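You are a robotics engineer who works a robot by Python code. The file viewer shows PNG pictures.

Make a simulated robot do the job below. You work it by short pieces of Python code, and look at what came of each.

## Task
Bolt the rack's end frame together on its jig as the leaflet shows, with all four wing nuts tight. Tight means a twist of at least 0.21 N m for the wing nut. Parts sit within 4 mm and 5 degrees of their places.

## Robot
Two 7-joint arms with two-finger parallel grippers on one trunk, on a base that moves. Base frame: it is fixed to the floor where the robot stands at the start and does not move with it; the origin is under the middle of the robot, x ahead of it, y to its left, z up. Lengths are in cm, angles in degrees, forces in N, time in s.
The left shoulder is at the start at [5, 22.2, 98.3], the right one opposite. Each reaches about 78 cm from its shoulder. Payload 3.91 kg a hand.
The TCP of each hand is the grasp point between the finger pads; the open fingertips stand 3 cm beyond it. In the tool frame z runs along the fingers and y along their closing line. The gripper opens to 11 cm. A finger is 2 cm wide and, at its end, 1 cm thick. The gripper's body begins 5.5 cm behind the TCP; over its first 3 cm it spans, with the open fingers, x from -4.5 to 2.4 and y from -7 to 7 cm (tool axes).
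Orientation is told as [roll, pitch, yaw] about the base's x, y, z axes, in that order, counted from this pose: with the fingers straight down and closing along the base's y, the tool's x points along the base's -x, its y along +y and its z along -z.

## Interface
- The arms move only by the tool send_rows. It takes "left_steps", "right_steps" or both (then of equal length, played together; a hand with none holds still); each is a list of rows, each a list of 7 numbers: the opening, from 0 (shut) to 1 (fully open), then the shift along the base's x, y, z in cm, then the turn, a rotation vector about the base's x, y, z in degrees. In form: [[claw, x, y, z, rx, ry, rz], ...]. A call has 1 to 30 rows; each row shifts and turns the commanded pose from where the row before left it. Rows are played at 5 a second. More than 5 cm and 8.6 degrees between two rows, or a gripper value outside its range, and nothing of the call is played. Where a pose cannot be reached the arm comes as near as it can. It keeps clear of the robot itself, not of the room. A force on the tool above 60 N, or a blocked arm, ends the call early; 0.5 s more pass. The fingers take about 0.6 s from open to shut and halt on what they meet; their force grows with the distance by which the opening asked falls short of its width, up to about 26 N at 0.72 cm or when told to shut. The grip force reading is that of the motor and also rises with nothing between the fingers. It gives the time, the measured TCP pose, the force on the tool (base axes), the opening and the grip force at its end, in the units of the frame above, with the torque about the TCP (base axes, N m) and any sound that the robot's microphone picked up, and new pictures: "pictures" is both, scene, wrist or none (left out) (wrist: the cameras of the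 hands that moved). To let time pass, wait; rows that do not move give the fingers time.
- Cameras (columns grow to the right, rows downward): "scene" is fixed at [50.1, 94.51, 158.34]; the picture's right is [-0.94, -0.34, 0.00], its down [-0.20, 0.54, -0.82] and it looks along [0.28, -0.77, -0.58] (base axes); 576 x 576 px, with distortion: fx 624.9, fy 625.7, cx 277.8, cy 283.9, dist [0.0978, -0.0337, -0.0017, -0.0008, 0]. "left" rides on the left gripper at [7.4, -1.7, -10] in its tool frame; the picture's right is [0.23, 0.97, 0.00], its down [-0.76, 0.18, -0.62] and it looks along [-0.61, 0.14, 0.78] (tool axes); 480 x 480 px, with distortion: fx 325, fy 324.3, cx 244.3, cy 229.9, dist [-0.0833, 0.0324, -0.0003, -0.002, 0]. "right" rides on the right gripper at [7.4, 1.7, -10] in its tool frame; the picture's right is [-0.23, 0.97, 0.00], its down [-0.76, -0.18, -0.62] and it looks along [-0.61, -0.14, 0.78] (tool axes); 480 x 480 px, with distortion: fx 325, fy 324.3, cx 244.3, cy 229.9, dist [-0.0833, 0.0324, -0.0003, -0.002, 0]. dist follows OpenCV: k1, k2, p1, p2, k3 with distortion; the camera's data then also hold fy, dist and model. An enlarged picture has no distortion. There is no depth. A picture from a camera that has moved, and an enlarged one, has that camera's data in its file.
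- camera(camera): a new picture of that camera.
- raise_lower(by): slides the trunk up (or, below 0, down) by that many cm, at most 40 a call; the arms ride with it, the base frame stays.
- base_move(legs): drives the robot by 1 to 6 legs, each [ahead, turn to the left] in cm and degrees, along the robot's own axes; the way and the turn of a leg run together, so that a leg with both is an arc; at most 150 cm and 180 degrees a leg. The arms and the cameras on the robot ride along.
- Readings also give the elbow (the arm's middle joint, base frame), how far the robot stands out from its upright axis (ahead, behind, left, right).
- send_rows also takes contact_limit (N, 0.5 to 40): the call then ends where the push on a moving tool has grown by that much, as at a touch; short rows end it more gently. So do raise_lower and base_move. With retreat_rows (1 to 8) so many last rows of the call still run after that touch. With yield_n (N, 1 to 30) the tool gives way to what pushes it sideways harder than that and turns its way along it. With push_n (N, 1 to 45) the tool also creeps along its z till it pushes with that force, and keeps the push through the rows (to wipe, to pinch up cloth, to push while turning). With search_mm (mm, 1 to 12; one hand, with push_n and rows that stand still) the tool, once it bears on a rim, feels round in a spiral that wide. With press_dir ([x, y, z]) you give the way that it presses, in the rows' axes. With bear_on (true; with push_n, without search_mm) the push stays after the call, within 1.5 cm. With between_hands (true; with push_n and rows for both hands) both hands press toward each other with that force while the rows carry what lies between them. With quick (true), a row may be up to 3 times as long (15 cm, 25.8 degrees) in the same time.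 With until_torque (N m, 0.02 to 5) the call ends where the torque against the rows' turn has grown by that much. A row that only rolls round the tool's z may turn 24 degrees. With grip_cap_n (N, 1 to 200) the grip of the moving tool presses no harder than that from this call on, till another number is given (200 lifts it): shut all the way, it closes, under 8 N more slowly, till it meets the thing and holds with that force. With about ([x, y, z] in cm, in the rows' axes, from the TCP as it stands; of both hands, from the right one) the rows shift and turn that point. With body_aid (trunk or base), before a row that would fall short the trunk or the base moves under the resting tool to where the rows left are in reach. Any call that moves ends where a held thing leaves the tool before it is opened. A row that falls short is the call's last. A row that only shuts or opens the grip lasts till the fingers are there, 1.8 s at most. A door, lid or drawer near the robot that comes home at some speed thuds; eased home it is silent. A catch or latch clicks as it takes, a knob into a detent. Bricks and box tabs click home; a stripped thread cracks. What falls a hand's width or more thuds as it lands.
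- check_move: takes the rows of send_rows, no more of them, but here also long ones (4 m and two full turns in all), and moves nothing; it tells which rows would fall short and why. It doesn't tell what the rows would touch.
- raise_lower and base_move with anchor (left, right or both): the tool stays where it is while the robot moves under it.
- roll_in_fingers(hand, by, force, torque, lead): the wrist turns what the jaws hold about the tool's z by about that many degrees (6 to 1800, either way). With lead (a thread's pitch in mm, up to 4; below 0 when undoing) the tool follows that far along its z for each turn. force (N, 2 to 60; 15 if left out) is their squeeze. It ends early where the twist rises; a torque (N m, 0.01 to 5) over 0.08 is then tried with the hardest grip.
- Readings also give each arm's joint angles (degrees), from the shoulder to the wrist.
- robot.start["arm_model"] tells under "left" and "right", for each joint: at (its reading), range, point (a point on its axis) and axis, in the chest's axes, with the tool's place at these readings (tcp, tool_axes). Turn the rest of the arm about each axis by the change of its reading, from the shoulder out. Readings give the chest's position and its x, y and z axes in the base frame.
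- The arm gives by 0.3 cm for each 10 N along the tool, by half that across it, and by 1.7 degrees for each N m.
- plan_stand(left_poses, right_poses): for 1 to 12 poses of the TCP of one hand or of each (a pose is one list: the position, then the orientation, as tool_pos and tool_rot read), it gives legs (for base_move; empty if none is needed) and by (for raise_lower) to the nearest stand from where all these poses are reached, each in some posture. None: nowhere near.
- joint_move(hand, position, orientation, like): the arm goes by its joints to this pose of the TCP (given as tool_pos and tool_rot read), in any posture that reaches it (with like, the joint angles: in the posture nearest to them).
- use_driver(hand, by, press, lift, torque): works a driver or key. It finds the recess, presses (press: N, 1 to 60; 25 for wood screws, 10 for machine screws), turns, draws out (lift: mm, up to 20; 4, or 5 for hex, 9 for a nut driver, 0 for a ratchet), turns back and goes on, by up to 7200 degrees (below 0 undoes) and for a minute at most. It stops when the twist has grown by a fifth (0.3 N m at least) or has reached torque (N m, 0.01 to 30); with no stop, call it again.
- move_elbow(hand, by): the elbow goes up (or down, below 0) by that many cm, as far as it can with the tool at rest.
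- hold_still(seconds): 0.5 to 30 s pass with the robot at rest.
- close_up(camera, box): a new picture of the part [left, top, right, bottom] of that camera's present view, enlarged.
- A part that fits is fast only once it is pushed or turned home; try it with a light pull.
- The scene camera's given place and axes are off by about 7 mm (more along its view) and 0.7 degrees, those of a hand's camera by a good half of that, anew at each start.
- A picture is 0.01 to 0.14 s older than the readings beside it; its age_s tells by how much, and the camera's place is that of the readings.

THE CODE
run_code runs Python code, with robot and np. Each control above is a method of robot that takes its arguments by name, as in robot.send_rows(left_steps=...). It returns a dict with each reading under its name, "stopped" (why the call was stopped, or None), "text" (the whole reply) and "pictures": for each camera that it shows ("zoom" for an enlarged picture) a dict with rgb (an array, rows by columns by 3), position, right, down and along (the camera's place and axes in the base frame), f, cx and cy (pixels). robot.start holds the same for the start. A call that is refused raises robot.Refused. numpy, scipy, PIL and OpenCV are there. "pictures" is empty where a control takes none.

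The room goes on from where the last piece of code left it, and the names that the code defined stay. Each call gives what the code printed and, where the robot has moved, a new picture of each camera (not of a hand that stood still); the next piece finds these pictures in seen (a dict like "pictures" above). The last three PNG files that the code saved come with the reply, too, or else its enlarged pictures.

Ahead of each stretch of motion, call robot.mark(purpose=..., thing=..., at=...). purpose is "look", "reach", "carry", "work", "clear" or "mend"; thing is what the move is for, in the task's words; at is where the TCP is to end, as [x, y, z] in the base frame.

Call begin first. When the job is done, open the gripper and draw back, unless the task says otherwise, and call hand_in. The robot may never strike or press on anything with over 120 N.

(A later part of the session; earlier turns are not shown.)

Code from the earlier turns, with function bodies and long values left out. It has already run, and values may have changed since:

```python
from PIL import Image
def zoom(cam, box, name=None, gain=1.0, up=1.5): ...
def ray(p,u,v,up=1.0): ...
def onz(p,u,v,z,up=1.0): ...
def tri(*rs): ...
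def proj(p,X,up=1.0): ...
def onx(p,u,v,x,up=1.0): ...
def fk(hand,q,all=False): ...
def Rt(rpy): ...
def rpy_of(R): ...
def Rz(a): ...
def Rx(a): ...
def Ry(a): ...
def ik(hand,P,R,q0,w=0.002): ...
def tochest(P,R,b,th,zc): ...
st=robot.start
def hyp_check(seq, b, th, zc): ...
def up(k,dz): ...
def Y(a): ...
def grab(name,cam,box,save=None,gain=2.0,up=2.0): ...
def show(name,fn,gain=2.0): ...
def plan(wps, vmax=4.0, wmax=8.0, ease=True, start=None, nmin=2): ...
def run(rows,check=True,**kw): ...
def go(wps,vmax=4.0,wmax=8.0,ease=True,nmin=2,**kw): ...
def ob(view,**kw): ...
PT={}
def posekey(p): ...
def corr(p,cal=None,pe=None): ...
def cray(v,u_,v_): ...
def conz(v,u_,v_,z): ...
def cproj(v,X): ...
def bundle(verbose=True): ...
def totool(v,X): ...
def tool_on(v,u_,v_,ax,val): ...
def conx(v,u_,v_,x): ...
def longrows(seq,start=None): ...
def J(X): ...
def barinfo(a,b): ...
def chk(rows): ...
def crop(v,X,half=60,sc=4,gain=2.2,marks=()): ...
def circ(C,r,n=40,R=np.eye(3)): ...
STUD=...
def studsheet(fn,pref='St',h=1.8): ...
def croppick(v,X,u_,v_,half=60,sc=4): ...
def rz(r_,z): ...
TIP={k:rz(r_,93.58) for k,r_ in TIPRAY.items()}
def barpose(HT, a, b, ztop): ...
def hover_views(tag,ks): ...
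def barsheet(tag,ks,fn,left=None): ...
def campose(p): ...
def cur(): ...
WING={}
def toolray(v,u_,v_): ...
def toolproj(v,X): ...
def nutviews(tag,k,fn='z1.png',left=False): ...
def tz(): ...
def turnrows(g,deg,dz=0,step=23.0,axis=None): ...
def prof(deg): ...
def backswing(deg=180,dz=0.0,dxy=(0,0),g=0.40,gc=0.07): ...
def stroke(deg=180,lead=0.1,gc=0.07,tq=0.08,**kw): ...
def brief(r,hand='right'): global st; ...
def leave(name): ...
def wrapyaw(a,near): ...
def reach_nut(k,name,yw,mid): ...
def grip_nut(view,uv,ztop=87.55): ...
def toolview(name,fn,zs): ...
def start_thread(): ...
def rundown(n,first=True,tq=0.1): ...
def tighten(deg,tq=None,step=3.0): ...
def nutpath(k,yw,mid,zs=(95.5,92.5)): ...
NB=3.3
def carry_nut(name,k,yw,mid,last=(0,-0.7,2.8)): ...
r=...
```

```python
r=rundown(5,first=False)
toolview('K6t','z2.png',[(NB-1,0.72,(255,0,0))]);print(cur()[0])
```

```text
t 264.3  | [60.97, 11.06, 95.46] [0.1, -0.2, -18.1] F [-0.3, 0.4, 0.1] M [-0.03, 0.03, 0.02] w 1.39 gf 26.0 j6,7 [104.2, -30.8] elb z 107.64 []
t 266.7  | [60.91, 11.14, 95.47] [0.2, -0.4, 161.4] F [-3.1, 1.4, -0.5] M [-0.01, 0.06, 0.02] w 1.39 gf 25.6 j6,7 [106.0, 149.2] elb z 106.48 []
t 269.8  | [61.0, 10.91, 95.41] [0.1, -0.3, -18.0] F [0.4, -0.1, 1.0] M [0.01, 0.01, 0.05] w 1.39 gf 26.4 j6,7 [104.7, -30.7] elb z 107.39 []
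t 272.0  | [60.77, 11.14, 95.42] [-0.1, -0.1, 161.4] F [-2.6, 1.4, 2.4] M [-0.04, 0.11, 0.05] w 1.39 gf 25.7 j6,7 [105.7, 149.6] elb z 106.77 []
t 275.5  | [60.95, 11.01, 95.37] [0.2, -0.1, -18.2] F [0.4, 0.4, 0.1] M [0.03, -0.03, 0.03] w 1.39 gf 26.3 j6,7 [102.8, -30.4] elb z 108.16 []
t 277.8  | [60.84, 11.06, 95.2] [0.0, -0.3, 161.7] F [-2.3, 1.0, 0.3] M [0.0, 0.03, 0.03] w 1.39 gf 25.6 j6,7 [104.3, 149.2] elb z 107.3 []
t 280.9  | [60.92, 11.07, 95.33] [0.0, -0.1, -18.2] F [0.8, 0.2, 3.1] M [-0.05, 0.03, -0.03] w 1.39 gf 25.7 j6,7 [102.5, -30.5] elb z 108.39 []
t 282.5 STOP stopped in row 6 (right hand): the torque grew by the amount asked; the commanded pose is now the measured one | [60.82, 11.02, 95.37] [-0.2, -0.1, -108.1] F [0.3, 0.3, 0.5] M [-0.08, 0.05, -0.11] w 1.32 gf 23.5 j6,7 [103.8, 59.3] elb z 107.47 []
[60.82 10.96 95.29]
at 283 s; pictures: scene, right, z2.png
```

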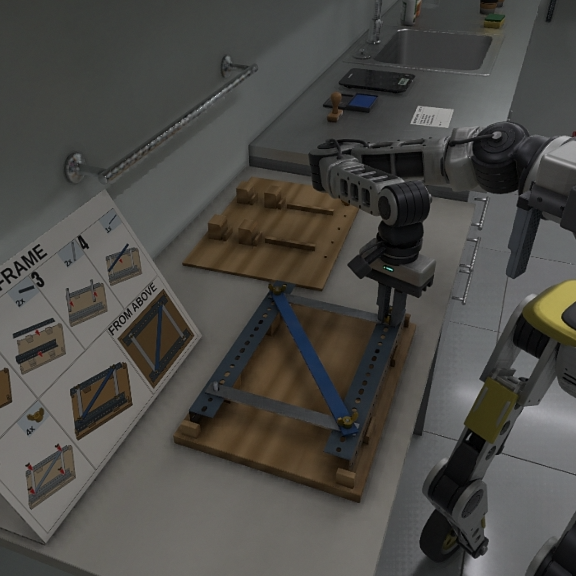

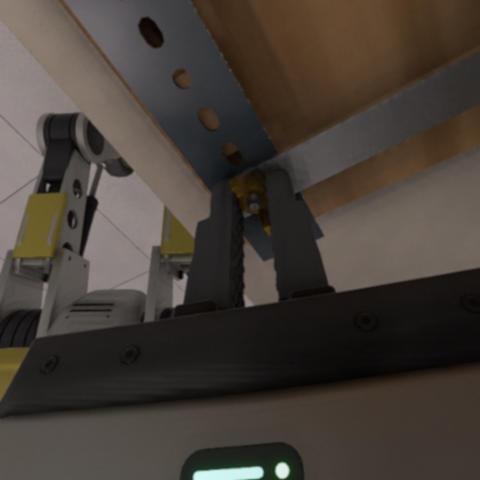

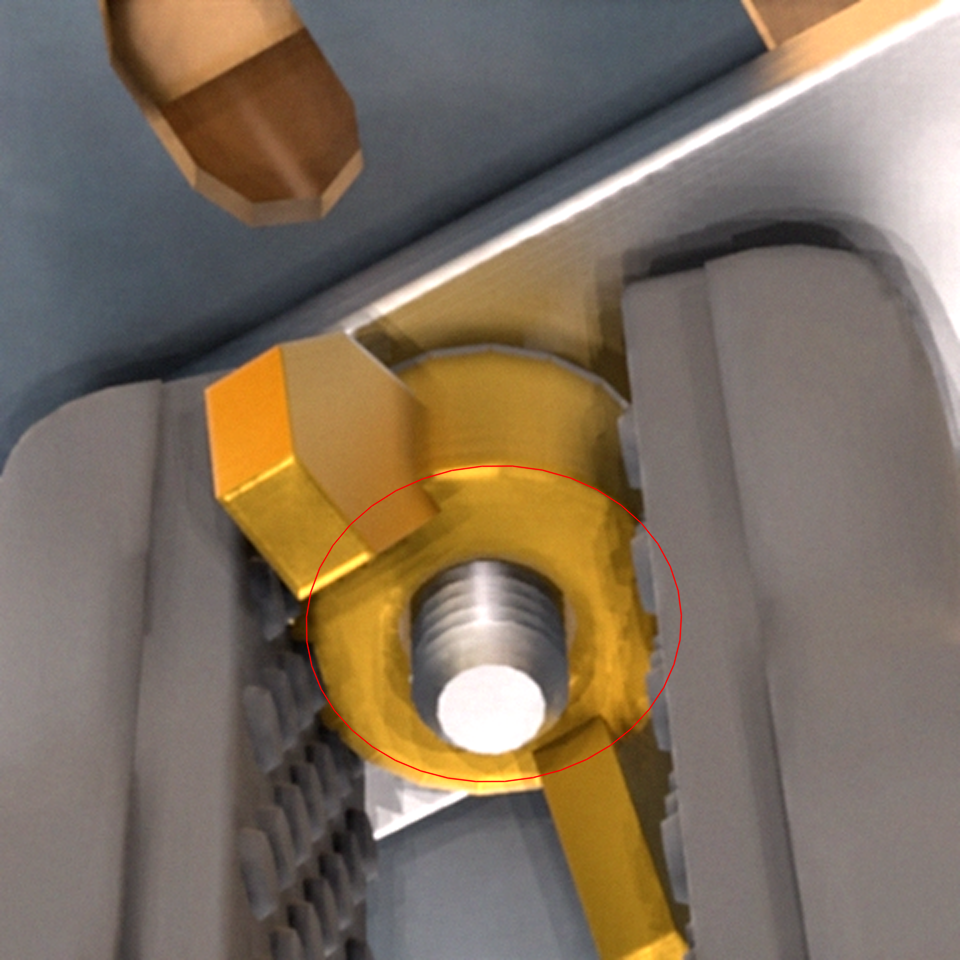

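```python
r=tighten(26,tq=0.58,step=2.0)
toolview('K7t','z2.png',[])
```

```text
t 287.4  | [60.84, 11.06, 95.38] [-0.3, 0.1, -133.2] F [0.1, -0.6, 2.8] M [0.07, 0.03, 0.46] w 1.37 gf 26.1 j6,7 [104.0, 84.3] elb z 107.38 []
at 287 s; pictures: scene, right, z2.png
```

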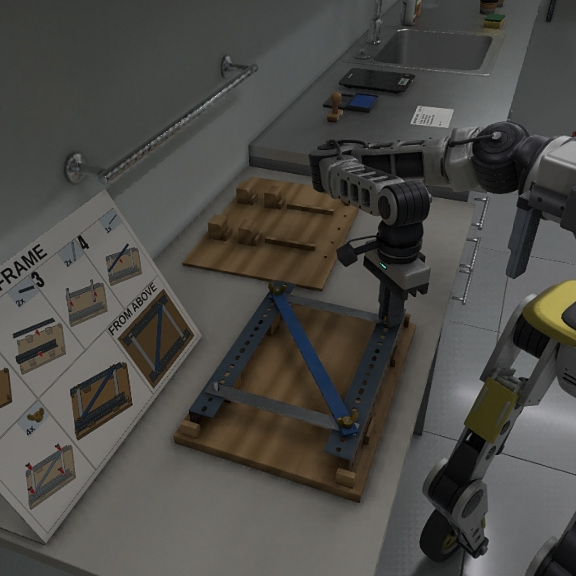

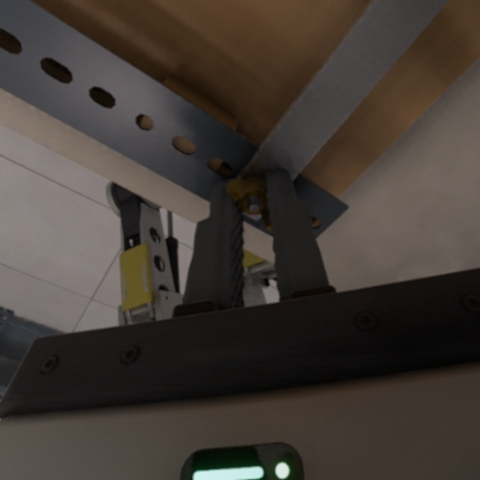

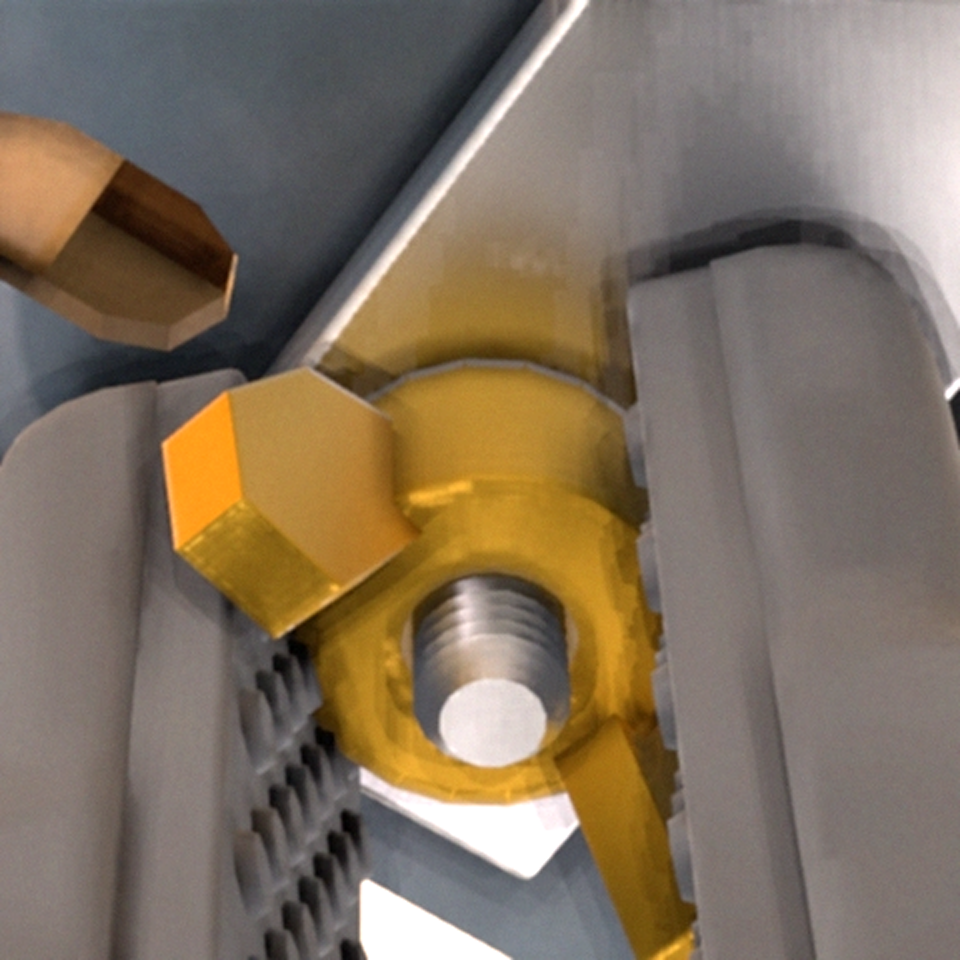

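```python
r=leave('third wing nut')
n=PT['n4'];y4=WING['n4']-180
opts={}
for nm,mid in {'a':[([67,7,99],Y(-138),0.33),([77,-6,95.5],Y(-150),0.28),([81,-22,93.3],Y(-163),0.24)],
               'b':[([68,7,99],Y(-138),0.33),([81,-5,95],Y(-150),0.28),([86,-22,93],Y(-163),0.24)]}.items():
    rows=plan(mid+[([n[0],n[1]+0.6,92.8],Y(y4),0.22),([n[0],n[1],92.2],Y(y4),0.22)],3.8,8)
    opts[nm]=rows;print(nm,len(rows),chk(rows+[[0.22,0,0,-2.3,0,0,0]]))
Image.fromarray(np.zeros((8,8,3),np.uint8)).save('z1.png')
```

```text
t 288.7  | [60.86, 10.94, 98.51] [-0.3, 0.0, -133.7] F [-0.4, 0.4, 0.9] M [0.0, 0.0, -0.03] w 3.97 gf 0.0 j6,7 [106.3, 86.5] elb z 109.28 []
a 17 every row is in reach
b 18 every row is in reach
at 289 s; pictures: scene, right, z1.png
```

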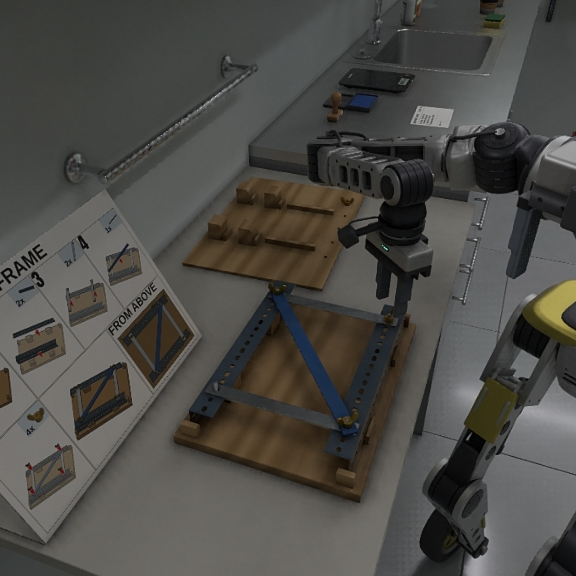

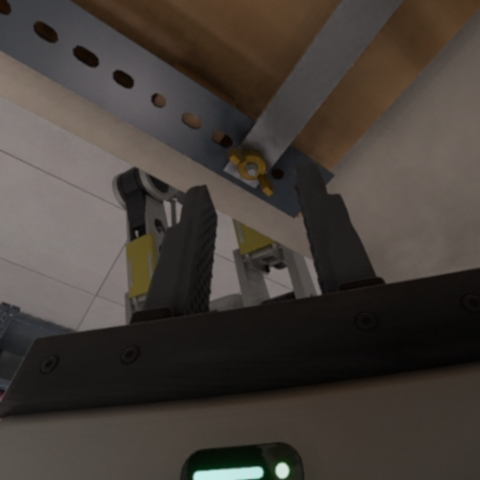

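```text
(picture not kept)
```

```python
robot.mark(purpose='reach',thing='fourth wing nut',at=[float(n[0]),float(n[1]),89.9])
r=run(opts['a'],check=False)
print(st['right_joint angles'],st['right_elbow'])
grab('R51a','right',[180,120,330,270],'z1.png',2.0)
P,R=cur();print(P,rpy_of(R),R.T@(PT['n4']-P))
hover_views('St',['FH']);studsheet('z3.png')
```

```text
t 292.6  | [80.39, -35.94, 92.13] [-0.1, 0.2, -172.1] F [-0.2, -0.3, 0.5] M [0.0, 0.0, 0.01] w 2.5 gf 0.1 j6,7 [64.9, -0.4] elb z 122.73 []
[68.0, 145.8, -100.9, 98.4, -73.6, 64.9, -0.4] [53.96, -37.5, 122.73]
[ 80.42 -35.89  92.09] [  -0.15    0.06 -172.05] [-0.05 -0.08  4.55]
at 293 s; pictures: scene, right, z1.png, z3.png
```

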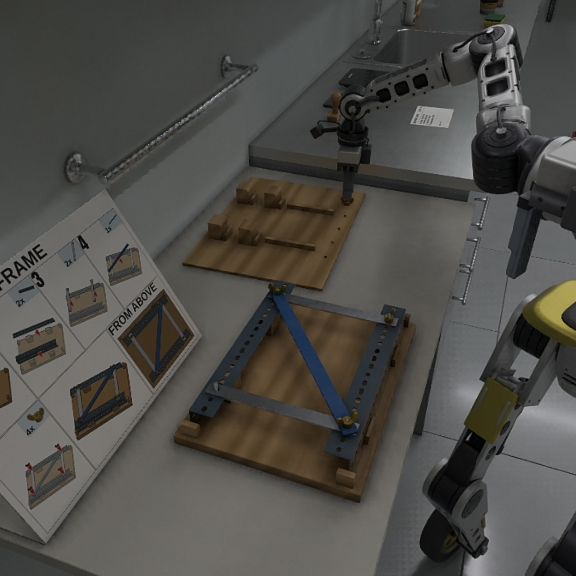

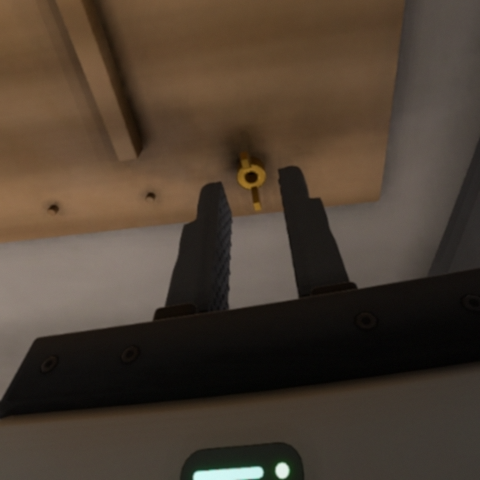

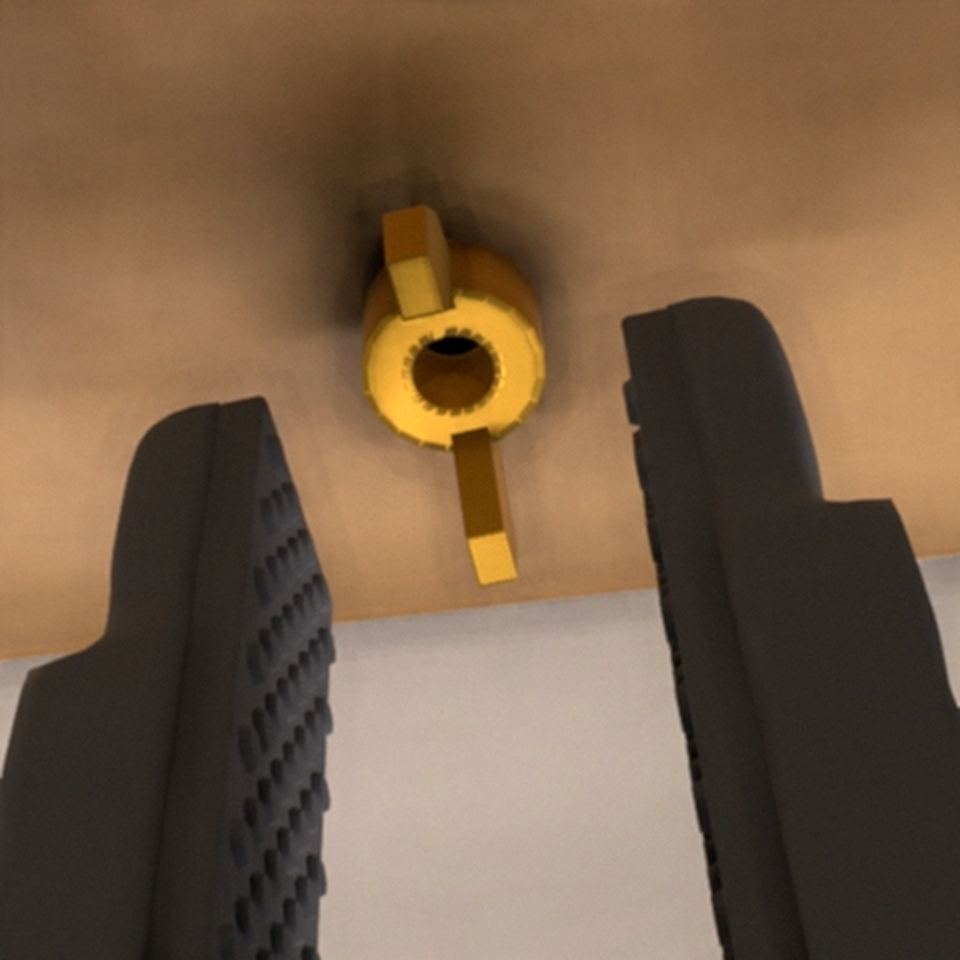

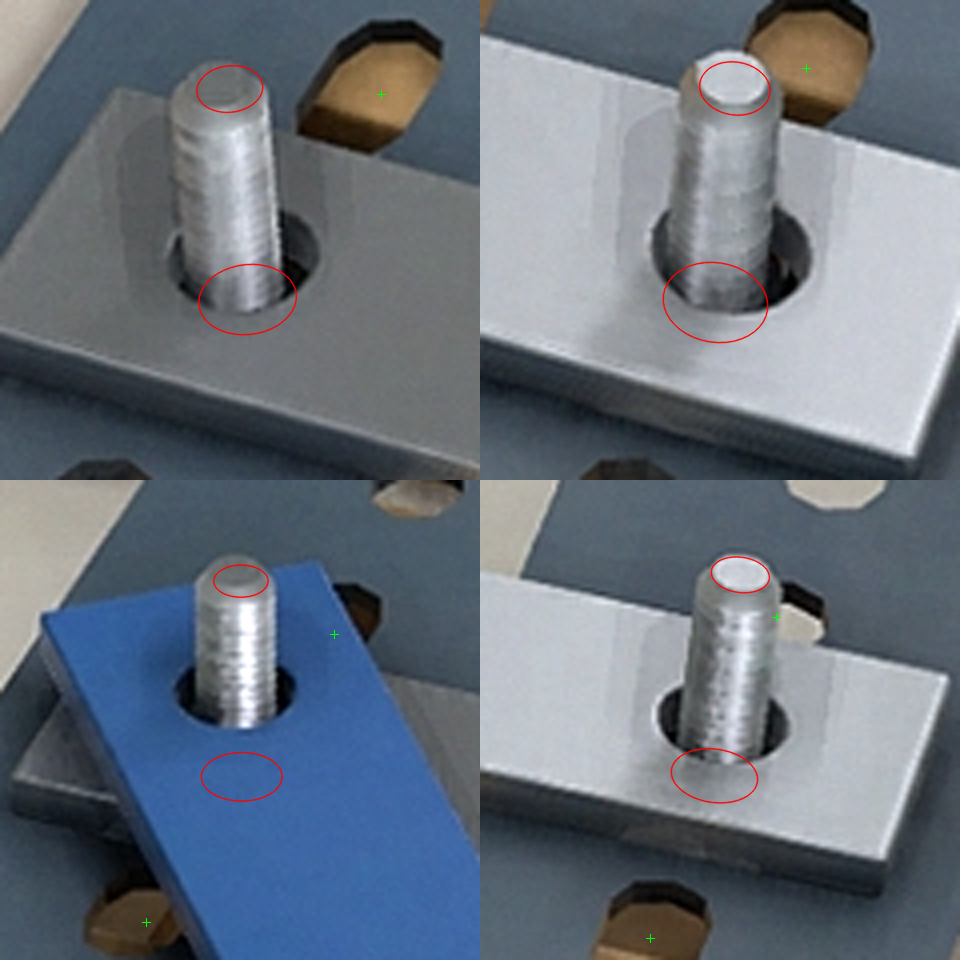

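```python
TIP['FH']=rz(croppick('StFH',STUD['FH']+[0,0,0.5],222,88),93.58)
b=tool_on('R51a',454,370,2,P[2]-87.55);d=R@np.array([b[0]+0.1,b[1],0]);print(b,d)
dz=89.96-P[2]
r=run([[0.22,d[0]*0.6,d[1]*0.6,dz*0.2,0,0,0],[0.22,d[0]*0.2,d[1]*0.2,dz*0.3,0,0,0],[0.22,0,0,dz*0.3,0,0,0],[0.22,0,0,dz*0.2,0,0,0],[0.2,0,0,0,0,0,0],[0.16,0,0,0,0,0,0],[0.05,0,0,0,0,0,0],[0.05,0,0,0,0,0,0]])
Pg,Rg=cur();print(Pg);NB=float(np.clip(Pg[2]-86.55,3.25,3.45))
toolview('J0t','z2.png',[(NB-1,0.72,(255,0,0)),(NB-1,0.33,(255,0,0))])
```

```text
[-0.12 -0.09  4.54] [-0.03  0.09  0.  ]
t 294.6  | [80.33, -35.68, 90.02] [-0.1, 0.1, -172.1] F [-0.3, 0.4, 0.6] M [0.0, -0.02, -0.01] w 1.4 gf 23.5 j6,7 [62.0, 0.5] elb z 121.96 []
[ 80.37 -35.69  89.97]
at 295 s; pictures: scene, right, z2.png
```

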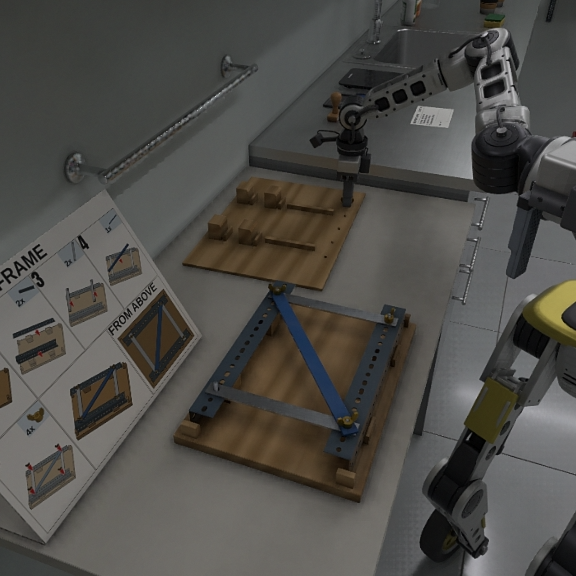

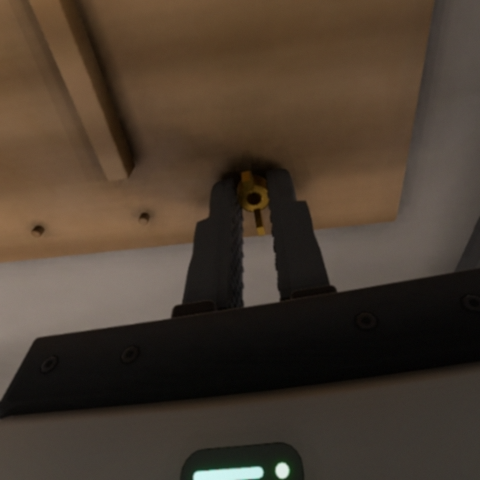

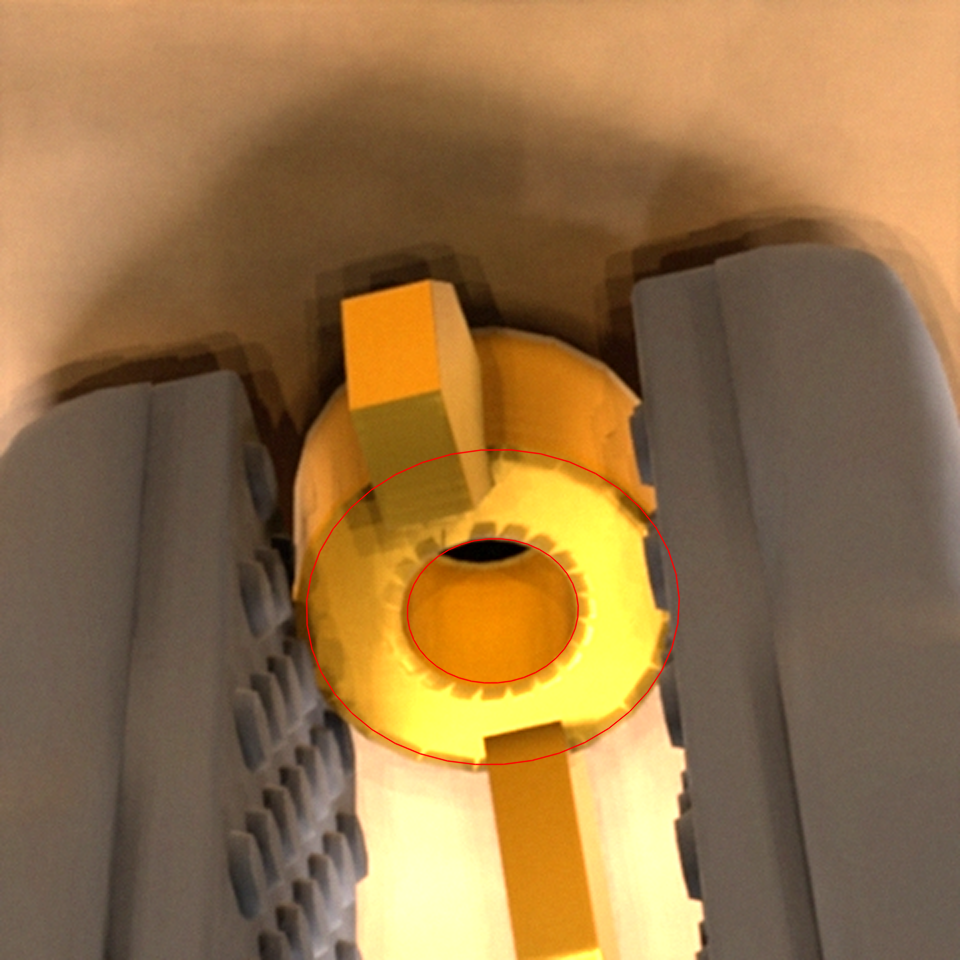

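```python
r=carry_nut('fourth wing nut','FH',20,[([80.3,-26,94],Y(-146),0.05),([79,-4,100],Y(-88),0.05),([79,17,101],Y(-30),0.05)],last=(-0.2,-1.0,2.6))
print(st['right_joint angles'],st['right_elbow'])
P,R=cur();print(P-TIP['FH'],rpy_of(R))
toolview('J1t','z1.png',[(NB-1,0.72,(255,0,0)),(NB-1,0.33,(255,0,0)),(P[2]-92.13,0.3,(0,255,0)),(P[2]-92.13,0.45,(0,255,0))])
nutviews('J1','FH','z2.png')
```

```text
t 300.5  | [81.24, 35.5, 97.56] [0.0, 0.0, 20.2] F [0.2, 0.1, 0.5] M [0.04, 0.0, 0.03] w 1.4 gf 22.9 j6,7 [98.3, -123.2] elb z 112.69 []
[85.7, 28.2, -72.7, 46.2, -103.5, 98.3, -123.2] [72.82, 8.0, 112.69]
[-0.17  0.02  3.97] [-0.05 -0.05 20.21]
nut bottom (kin) [81.26 35.42 94.13] off [-0.17  0.01  0.55] rpy [-0.05 -0.05 20.21]
at 300 s; pictures: scene, right, z1.png, z2.png
```

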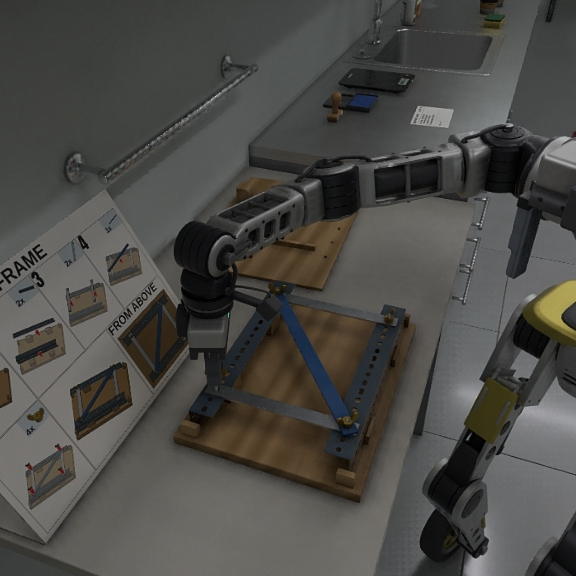

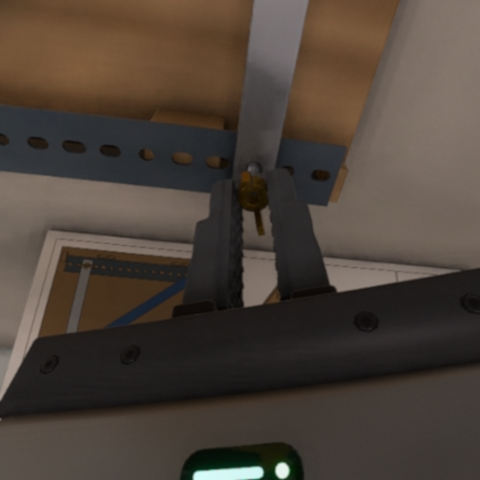

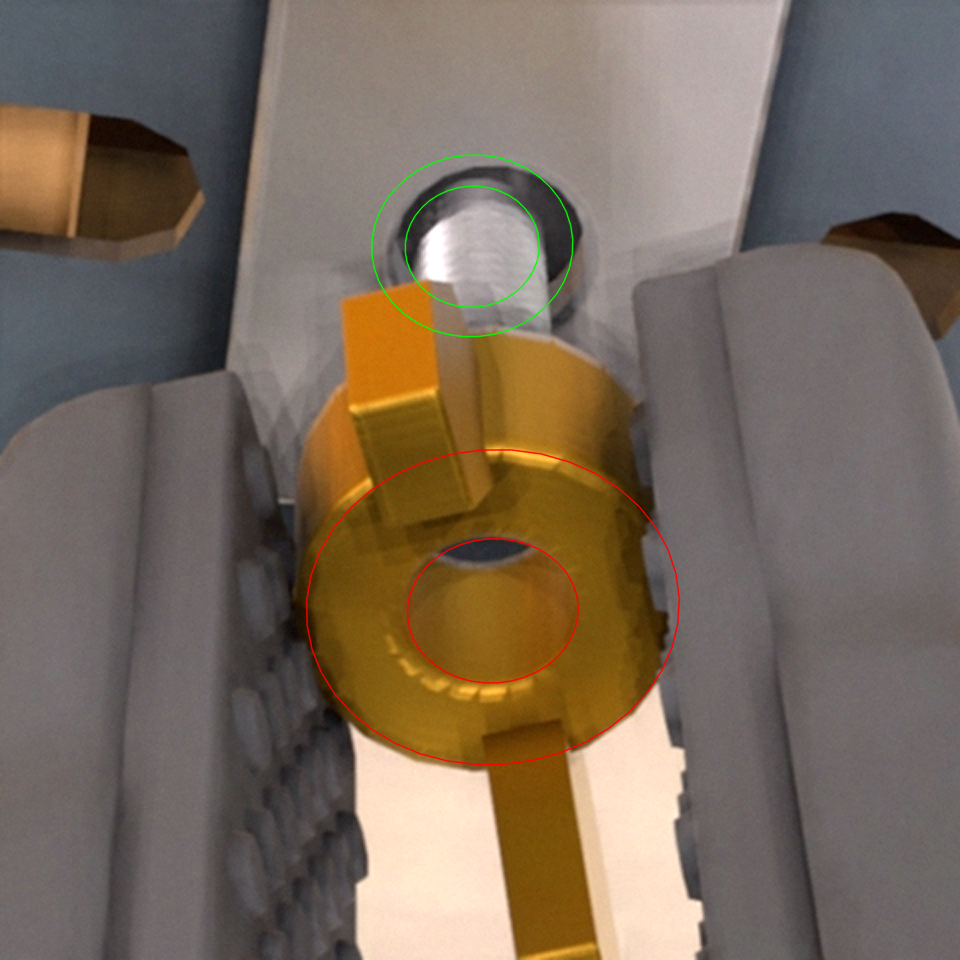

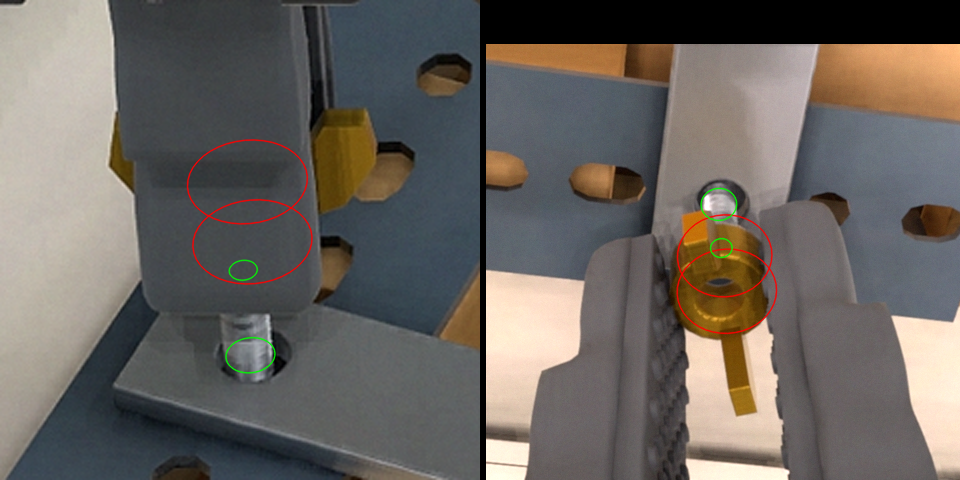

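```python
robot.mark(purpose='work',thing='fourth wing nut',at=[81.43,35.4,95.5])
r=run([[0.05,0.08,0.03,-0.25,0,0,0],[0.05,0,0,-0.3,0,0,0],[0.05,0,0,-0.3,0,0,0],[0.05,0,0,-0.3,0,0,0],[0.05,0,0,-0.3,0,0,0]],check=False,contact_limit=6)
toolview('J2t','z1.png',[(NB-1,0.72,(255,0,0))]);print(cur()[0])
```

```text
t 302.0  | [81.34, 35.51, 96.0] [0.0, 0.0, 19.9] F [0.5, 0.2, 0.0] M [-0.02, 0.02, -0.05] w 1.4 gf 22.9 j6,7 [96.7, -123.4] elb z 112.39 []
[81.39 35.5  96.04]
at 302 s; pictures: scene, right, z1.png
```

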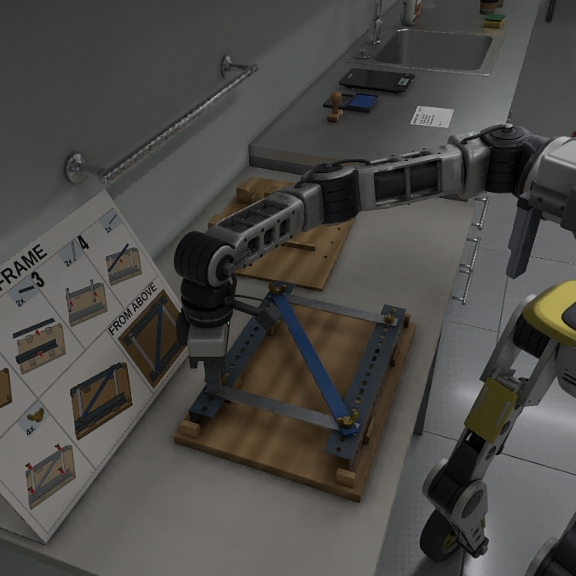

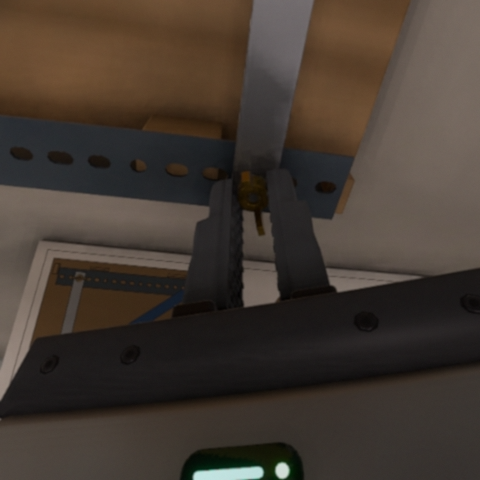

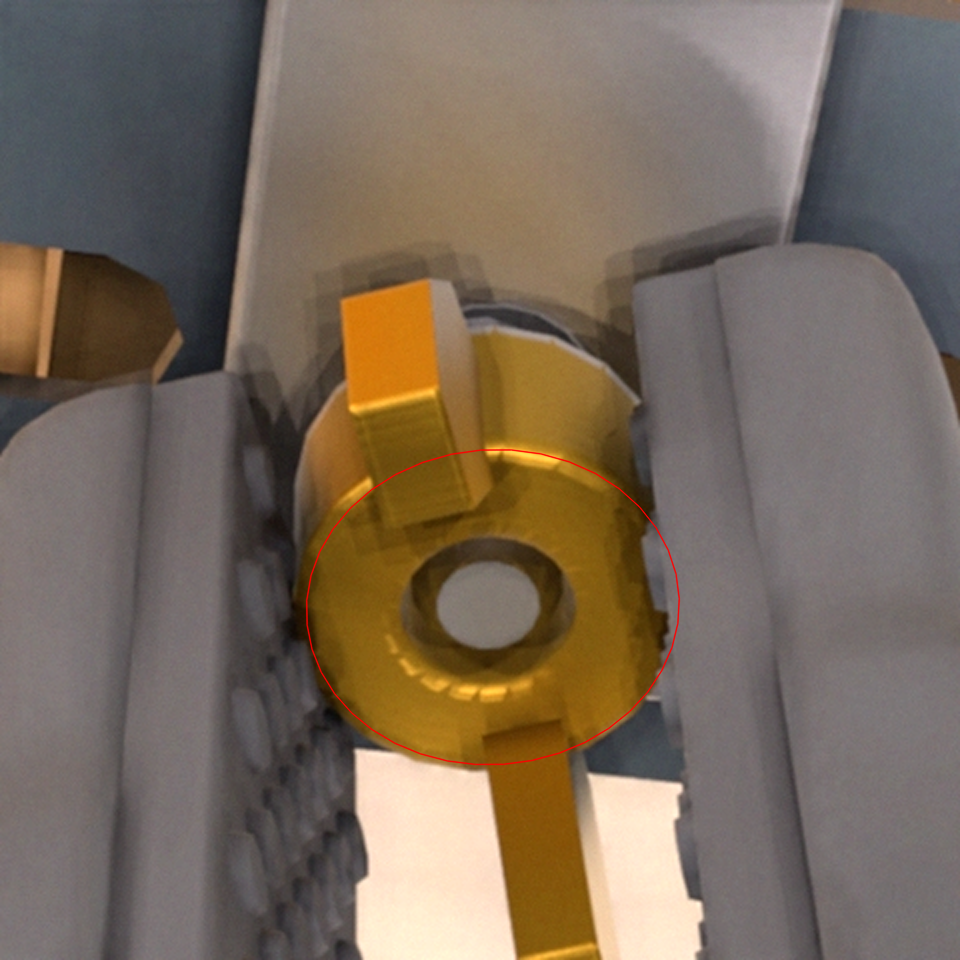

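```python
r=run([[0.05,0,0,0,0,0,0]]*3+turnrows(0.05,272,step=21.5),check=False,push_n=4,until_torque=0.1)
toolview('J3t','z1.png',[(NB-1,0.72,(255,0,0))]);print(cur()[0])
if not r['stopped']:
    r=backswing(180,dz=0.15,gc=0.04);r=stroke(180,lead=0.1,gc=0.04,tq=0.1)
    if not r['stopped']: r=rundown(5,first=False)
    toolview('J4t','z2.png',[(NB-1,0.72,(255,0,0))]);print(cur()[0])
```

```text
t 305.9  | [81.46, 35.61, 95.75] [0.2, -0.4, 108.2] F [-1.6, 2.5, 2.8] M [0.02, 0.04, 0.06] w 1.4 gf 22.9 j6,7 [100.4, 147.1] elb z 109.77 []
[81.46 35.52 95.75]
t 309.0  | [81.47, 35.61, 95.75] [0.0, -0.4, -71.7] F [0.6, -0.4, 0.0] M [-0.03, 0.01, 0.01] w 1.39 gf 26.4 j6,7 [96.7, -31.8] elb z 112.08 []
t 311.2  | [81.36, 35.52, 95.77] [-0.1, -0.2, 108.2] F [-0.3, 1.3, 1.4] M [-0.01, 0.04, 0.02] w 1.39 gf 26.1 j6,7 [100.1, 147.4] elb z 110.47 []
t 314.3  | [81.45, 35.34, 95.67] [0.2, -0.1, -71.6] F [-0.6, -0.7, -0.7] M [0.03, 0.02, 0.06] w 1.39 gf 26.1 j6,7 [96.0, -31.5] elb z 112.28 []
t 316.5  | [81.48, 35.32, 95.62] [0.2, -0.2, 108.0] F [1.0, 0.0, -0.1] M [-0.01, 0.02, 0.02] w 1.39 gf 25.8 j6,7 [99.8, 147.4] elb z 110.74 []
t 319.7  | [81.44, 35.36, 95.63] [0.4, -0.3, -71.7] F [-0.4, -0.3, 1.1] M [-0.03, 0.01, 0.0] w 1.39 gf 25.8 j6,7 [95.9, -31.2] elb z 111.96 []
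t 321.9  | [81.46, 35.5, 95.57] [0.1, -0.2, 108.1] F [1.6, -0.2, 1.8] M [-0.04, -0.01, 0.02] w 1.39 gf 26.0 j6,7 [99.7, 147.3] elb z 110.65 []
t 325.0  | [81.44, 35.55, 95.55] [0.0, -0.2, -71.7] F [-0.5, 0.7, -0.3] M [-0.01, 0.04, 0.01] w 1.39 gf 26.3 j6,7 [96.0, -31.6] elb z 112.13 []
t 327.2  | [81.38, 35.45, 95.55] [0.2, 0.0, 108.2] F [0.9, -1.0, 0.4] M [0.0, -0.01, 0.01] w 1.39 gf 26.1 j6,7 [99.5, 147.3] elb z 110.54 []
t 330.3  | [81.36, 35.48, 95.5] [0.2, -0.1, -71.6] F [-0.8, -0.9, 0.1] M [0.01, 0.03, 0.05] w 1.39 gf 26.1 j6,7 [95.5, -31.4] elb z 112.06 []
t 332.5  | [81.43, 35.35, 95.33] [0.1, -0.1, 107.8] F [-0.7, -0.9, 0.0] M [0.02, -0.02, 0.04] w 1.39 gf 25.9 j6,7 [99.3, 147.7] elb z 110.17 []
t 335.7  | [81.39, 35.55, 95.35] [0.2, -0.3, -71.8] F [0.1, -1.1, 0.3] M [0.02, 0.08, 0.02] w 1.39 gf 25.9 j6,7 [95.6, -31.3] elb z 111.97 []
t 338.1  | [81.46, 35.42, 95.33] [0.0, -0.1, 107.7] F [3.8, 1.0, -0.5] M [0.0, 0.0, 0.01] w 1.39 gf 26.4 j6,7 [99.0, 148.3] elb z 110.52 []
[81.44 35.33 95.32]
at 338 s; pictures: scene, right, z1.png, z2.png
```

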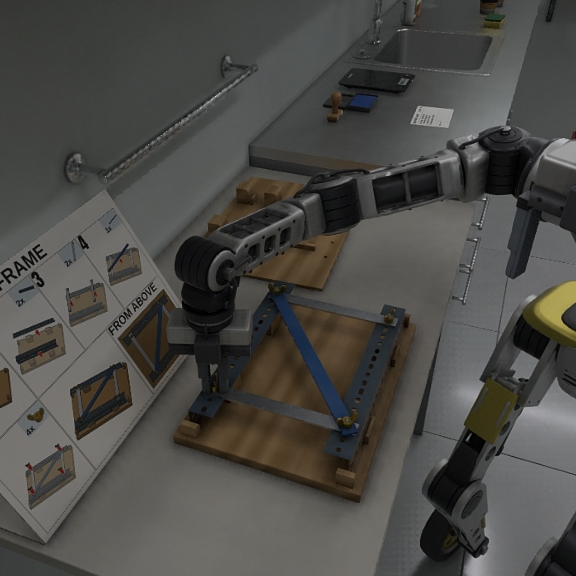

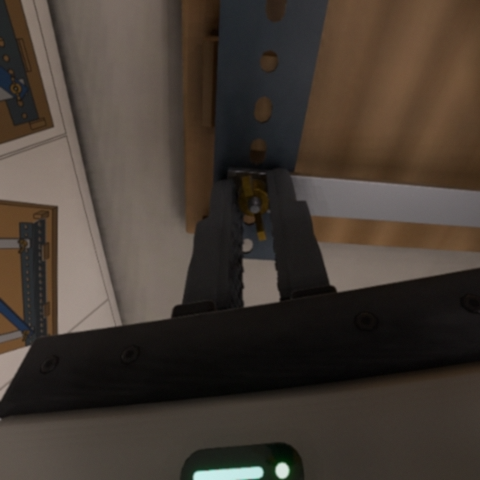

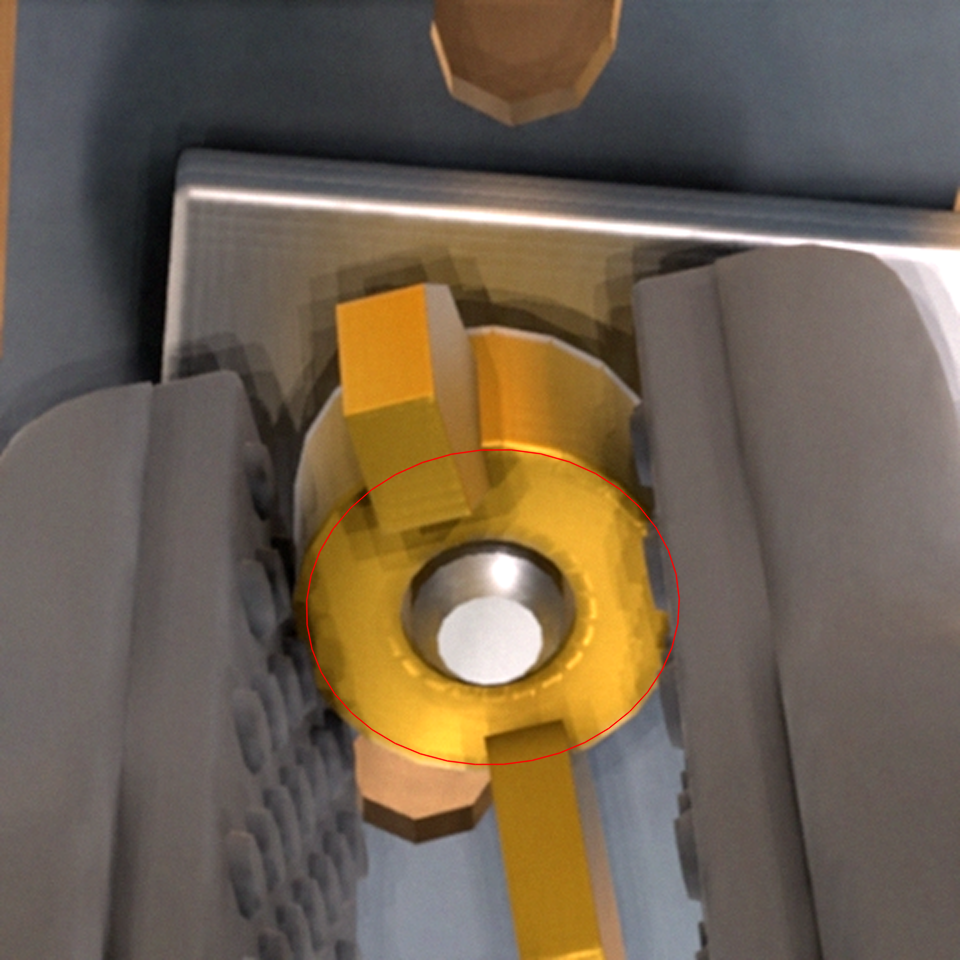

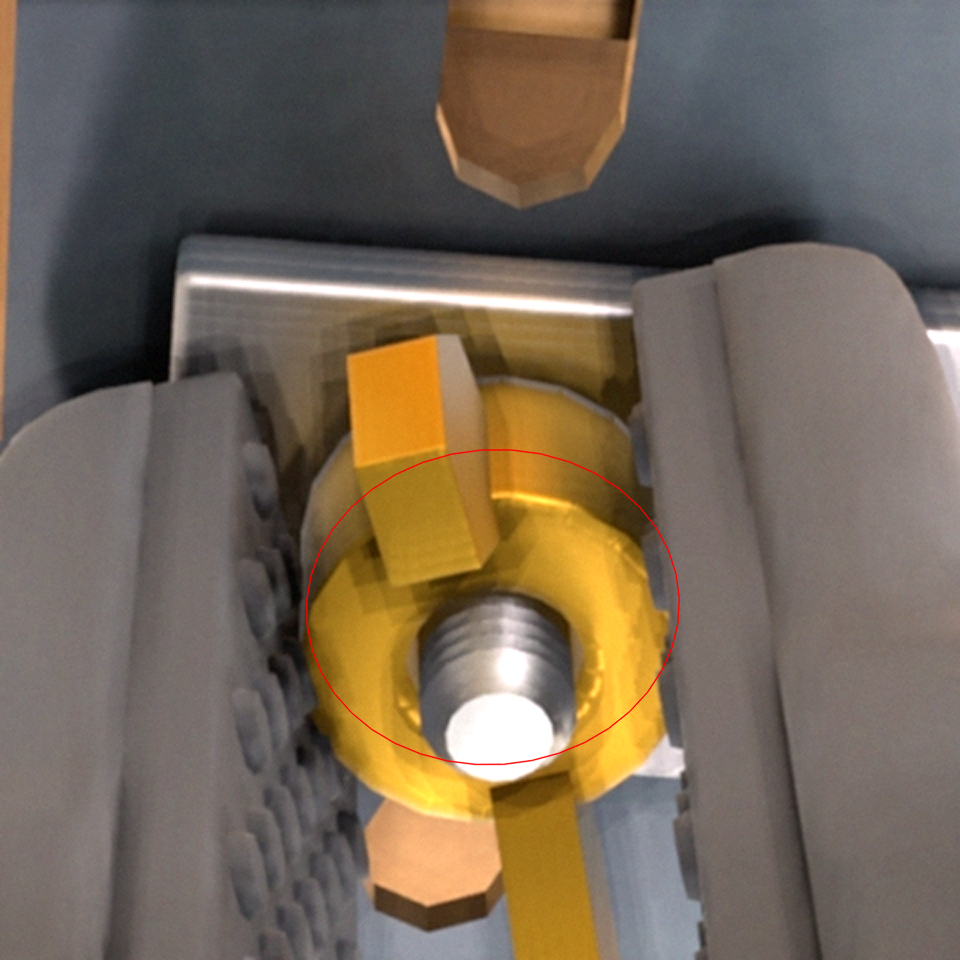

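```python
r=backswing(180,dz=0.08,gc=0.0)
r=run([[0,0,0,0,0,0,-12.0]]*3+[[0,0,0,0,0,0,-7.0]]*16,check=False,until_torque=0.11)
toolview('J5t','z2.png',[]);print(cur()[0])
```

```text
t 341.4  | [81.28, 35.53, 95.4] [0.2, -0.2, -72.1] F [1.0, 0.4, -0.5] M [-0.02, 0.03, 0.03] w 1.39 gf 26.0 j6,7 [95.7, -30.9] elb z 112.11 []
t 345.9 STOP stopped in row 17 (right hand): the torque grew by the amount asked; the commanded pose is now the measured on | [81.25, 35.54, 95.38] [-0.1, -0.4, 169.4] F [0.5, 1.8, 0.2] M [0.0, 0.02, -0.15] w 1.31 gf 25.8 j6,7 [98.3, 86.4] elb z 111.46 []
[81.33 35.47 95.43]
at 346 s; pictures: scene, right, z2.png
```

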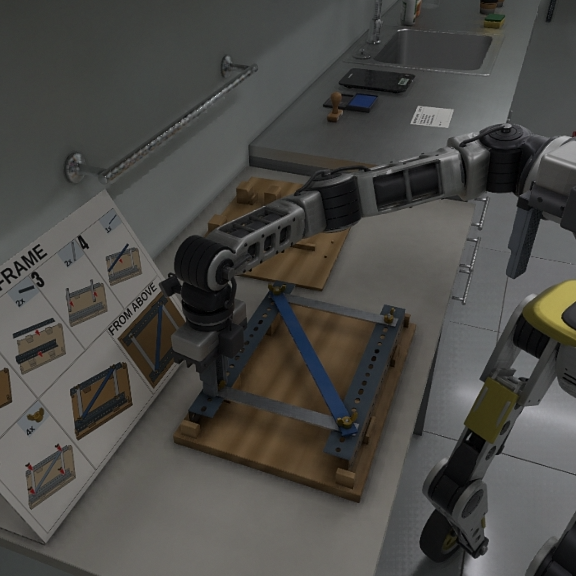

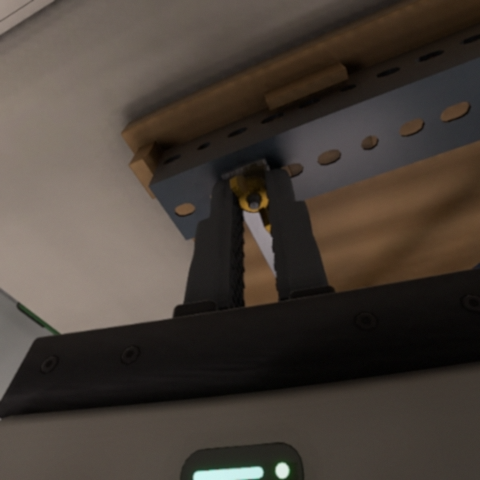

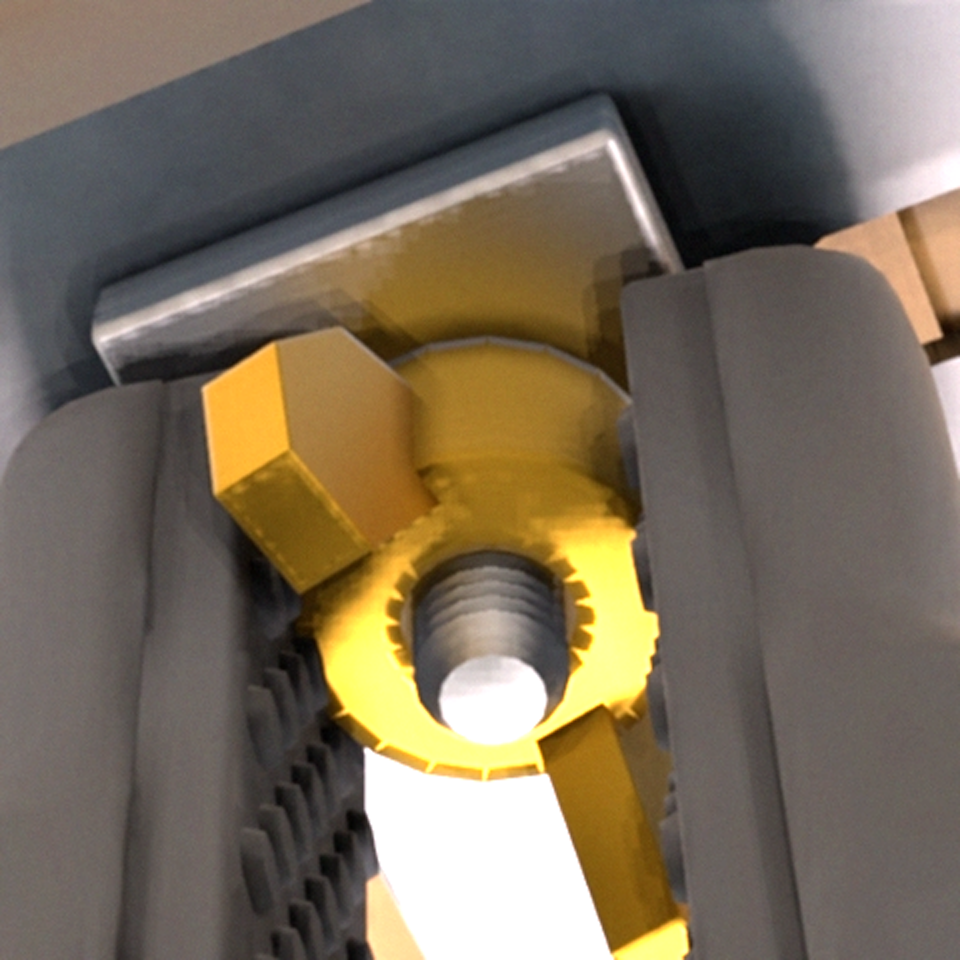

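```python
r=tighten(24,tq=0.62,step=2.0)
toolview('J6t','z2.png',[])
```

```text
t 349.6  | [81.28, 35.53, 95.38] [-0.2, -0.4, 146.4] F [1.2, -0.1, -0.3] M [0.01, 0.0, 0.38] w 1.33 gf 26.2 j6,7 [98.6, 109.4] elb z 110.44 []
at 350 s; pictures: scene, right, z2.png
```

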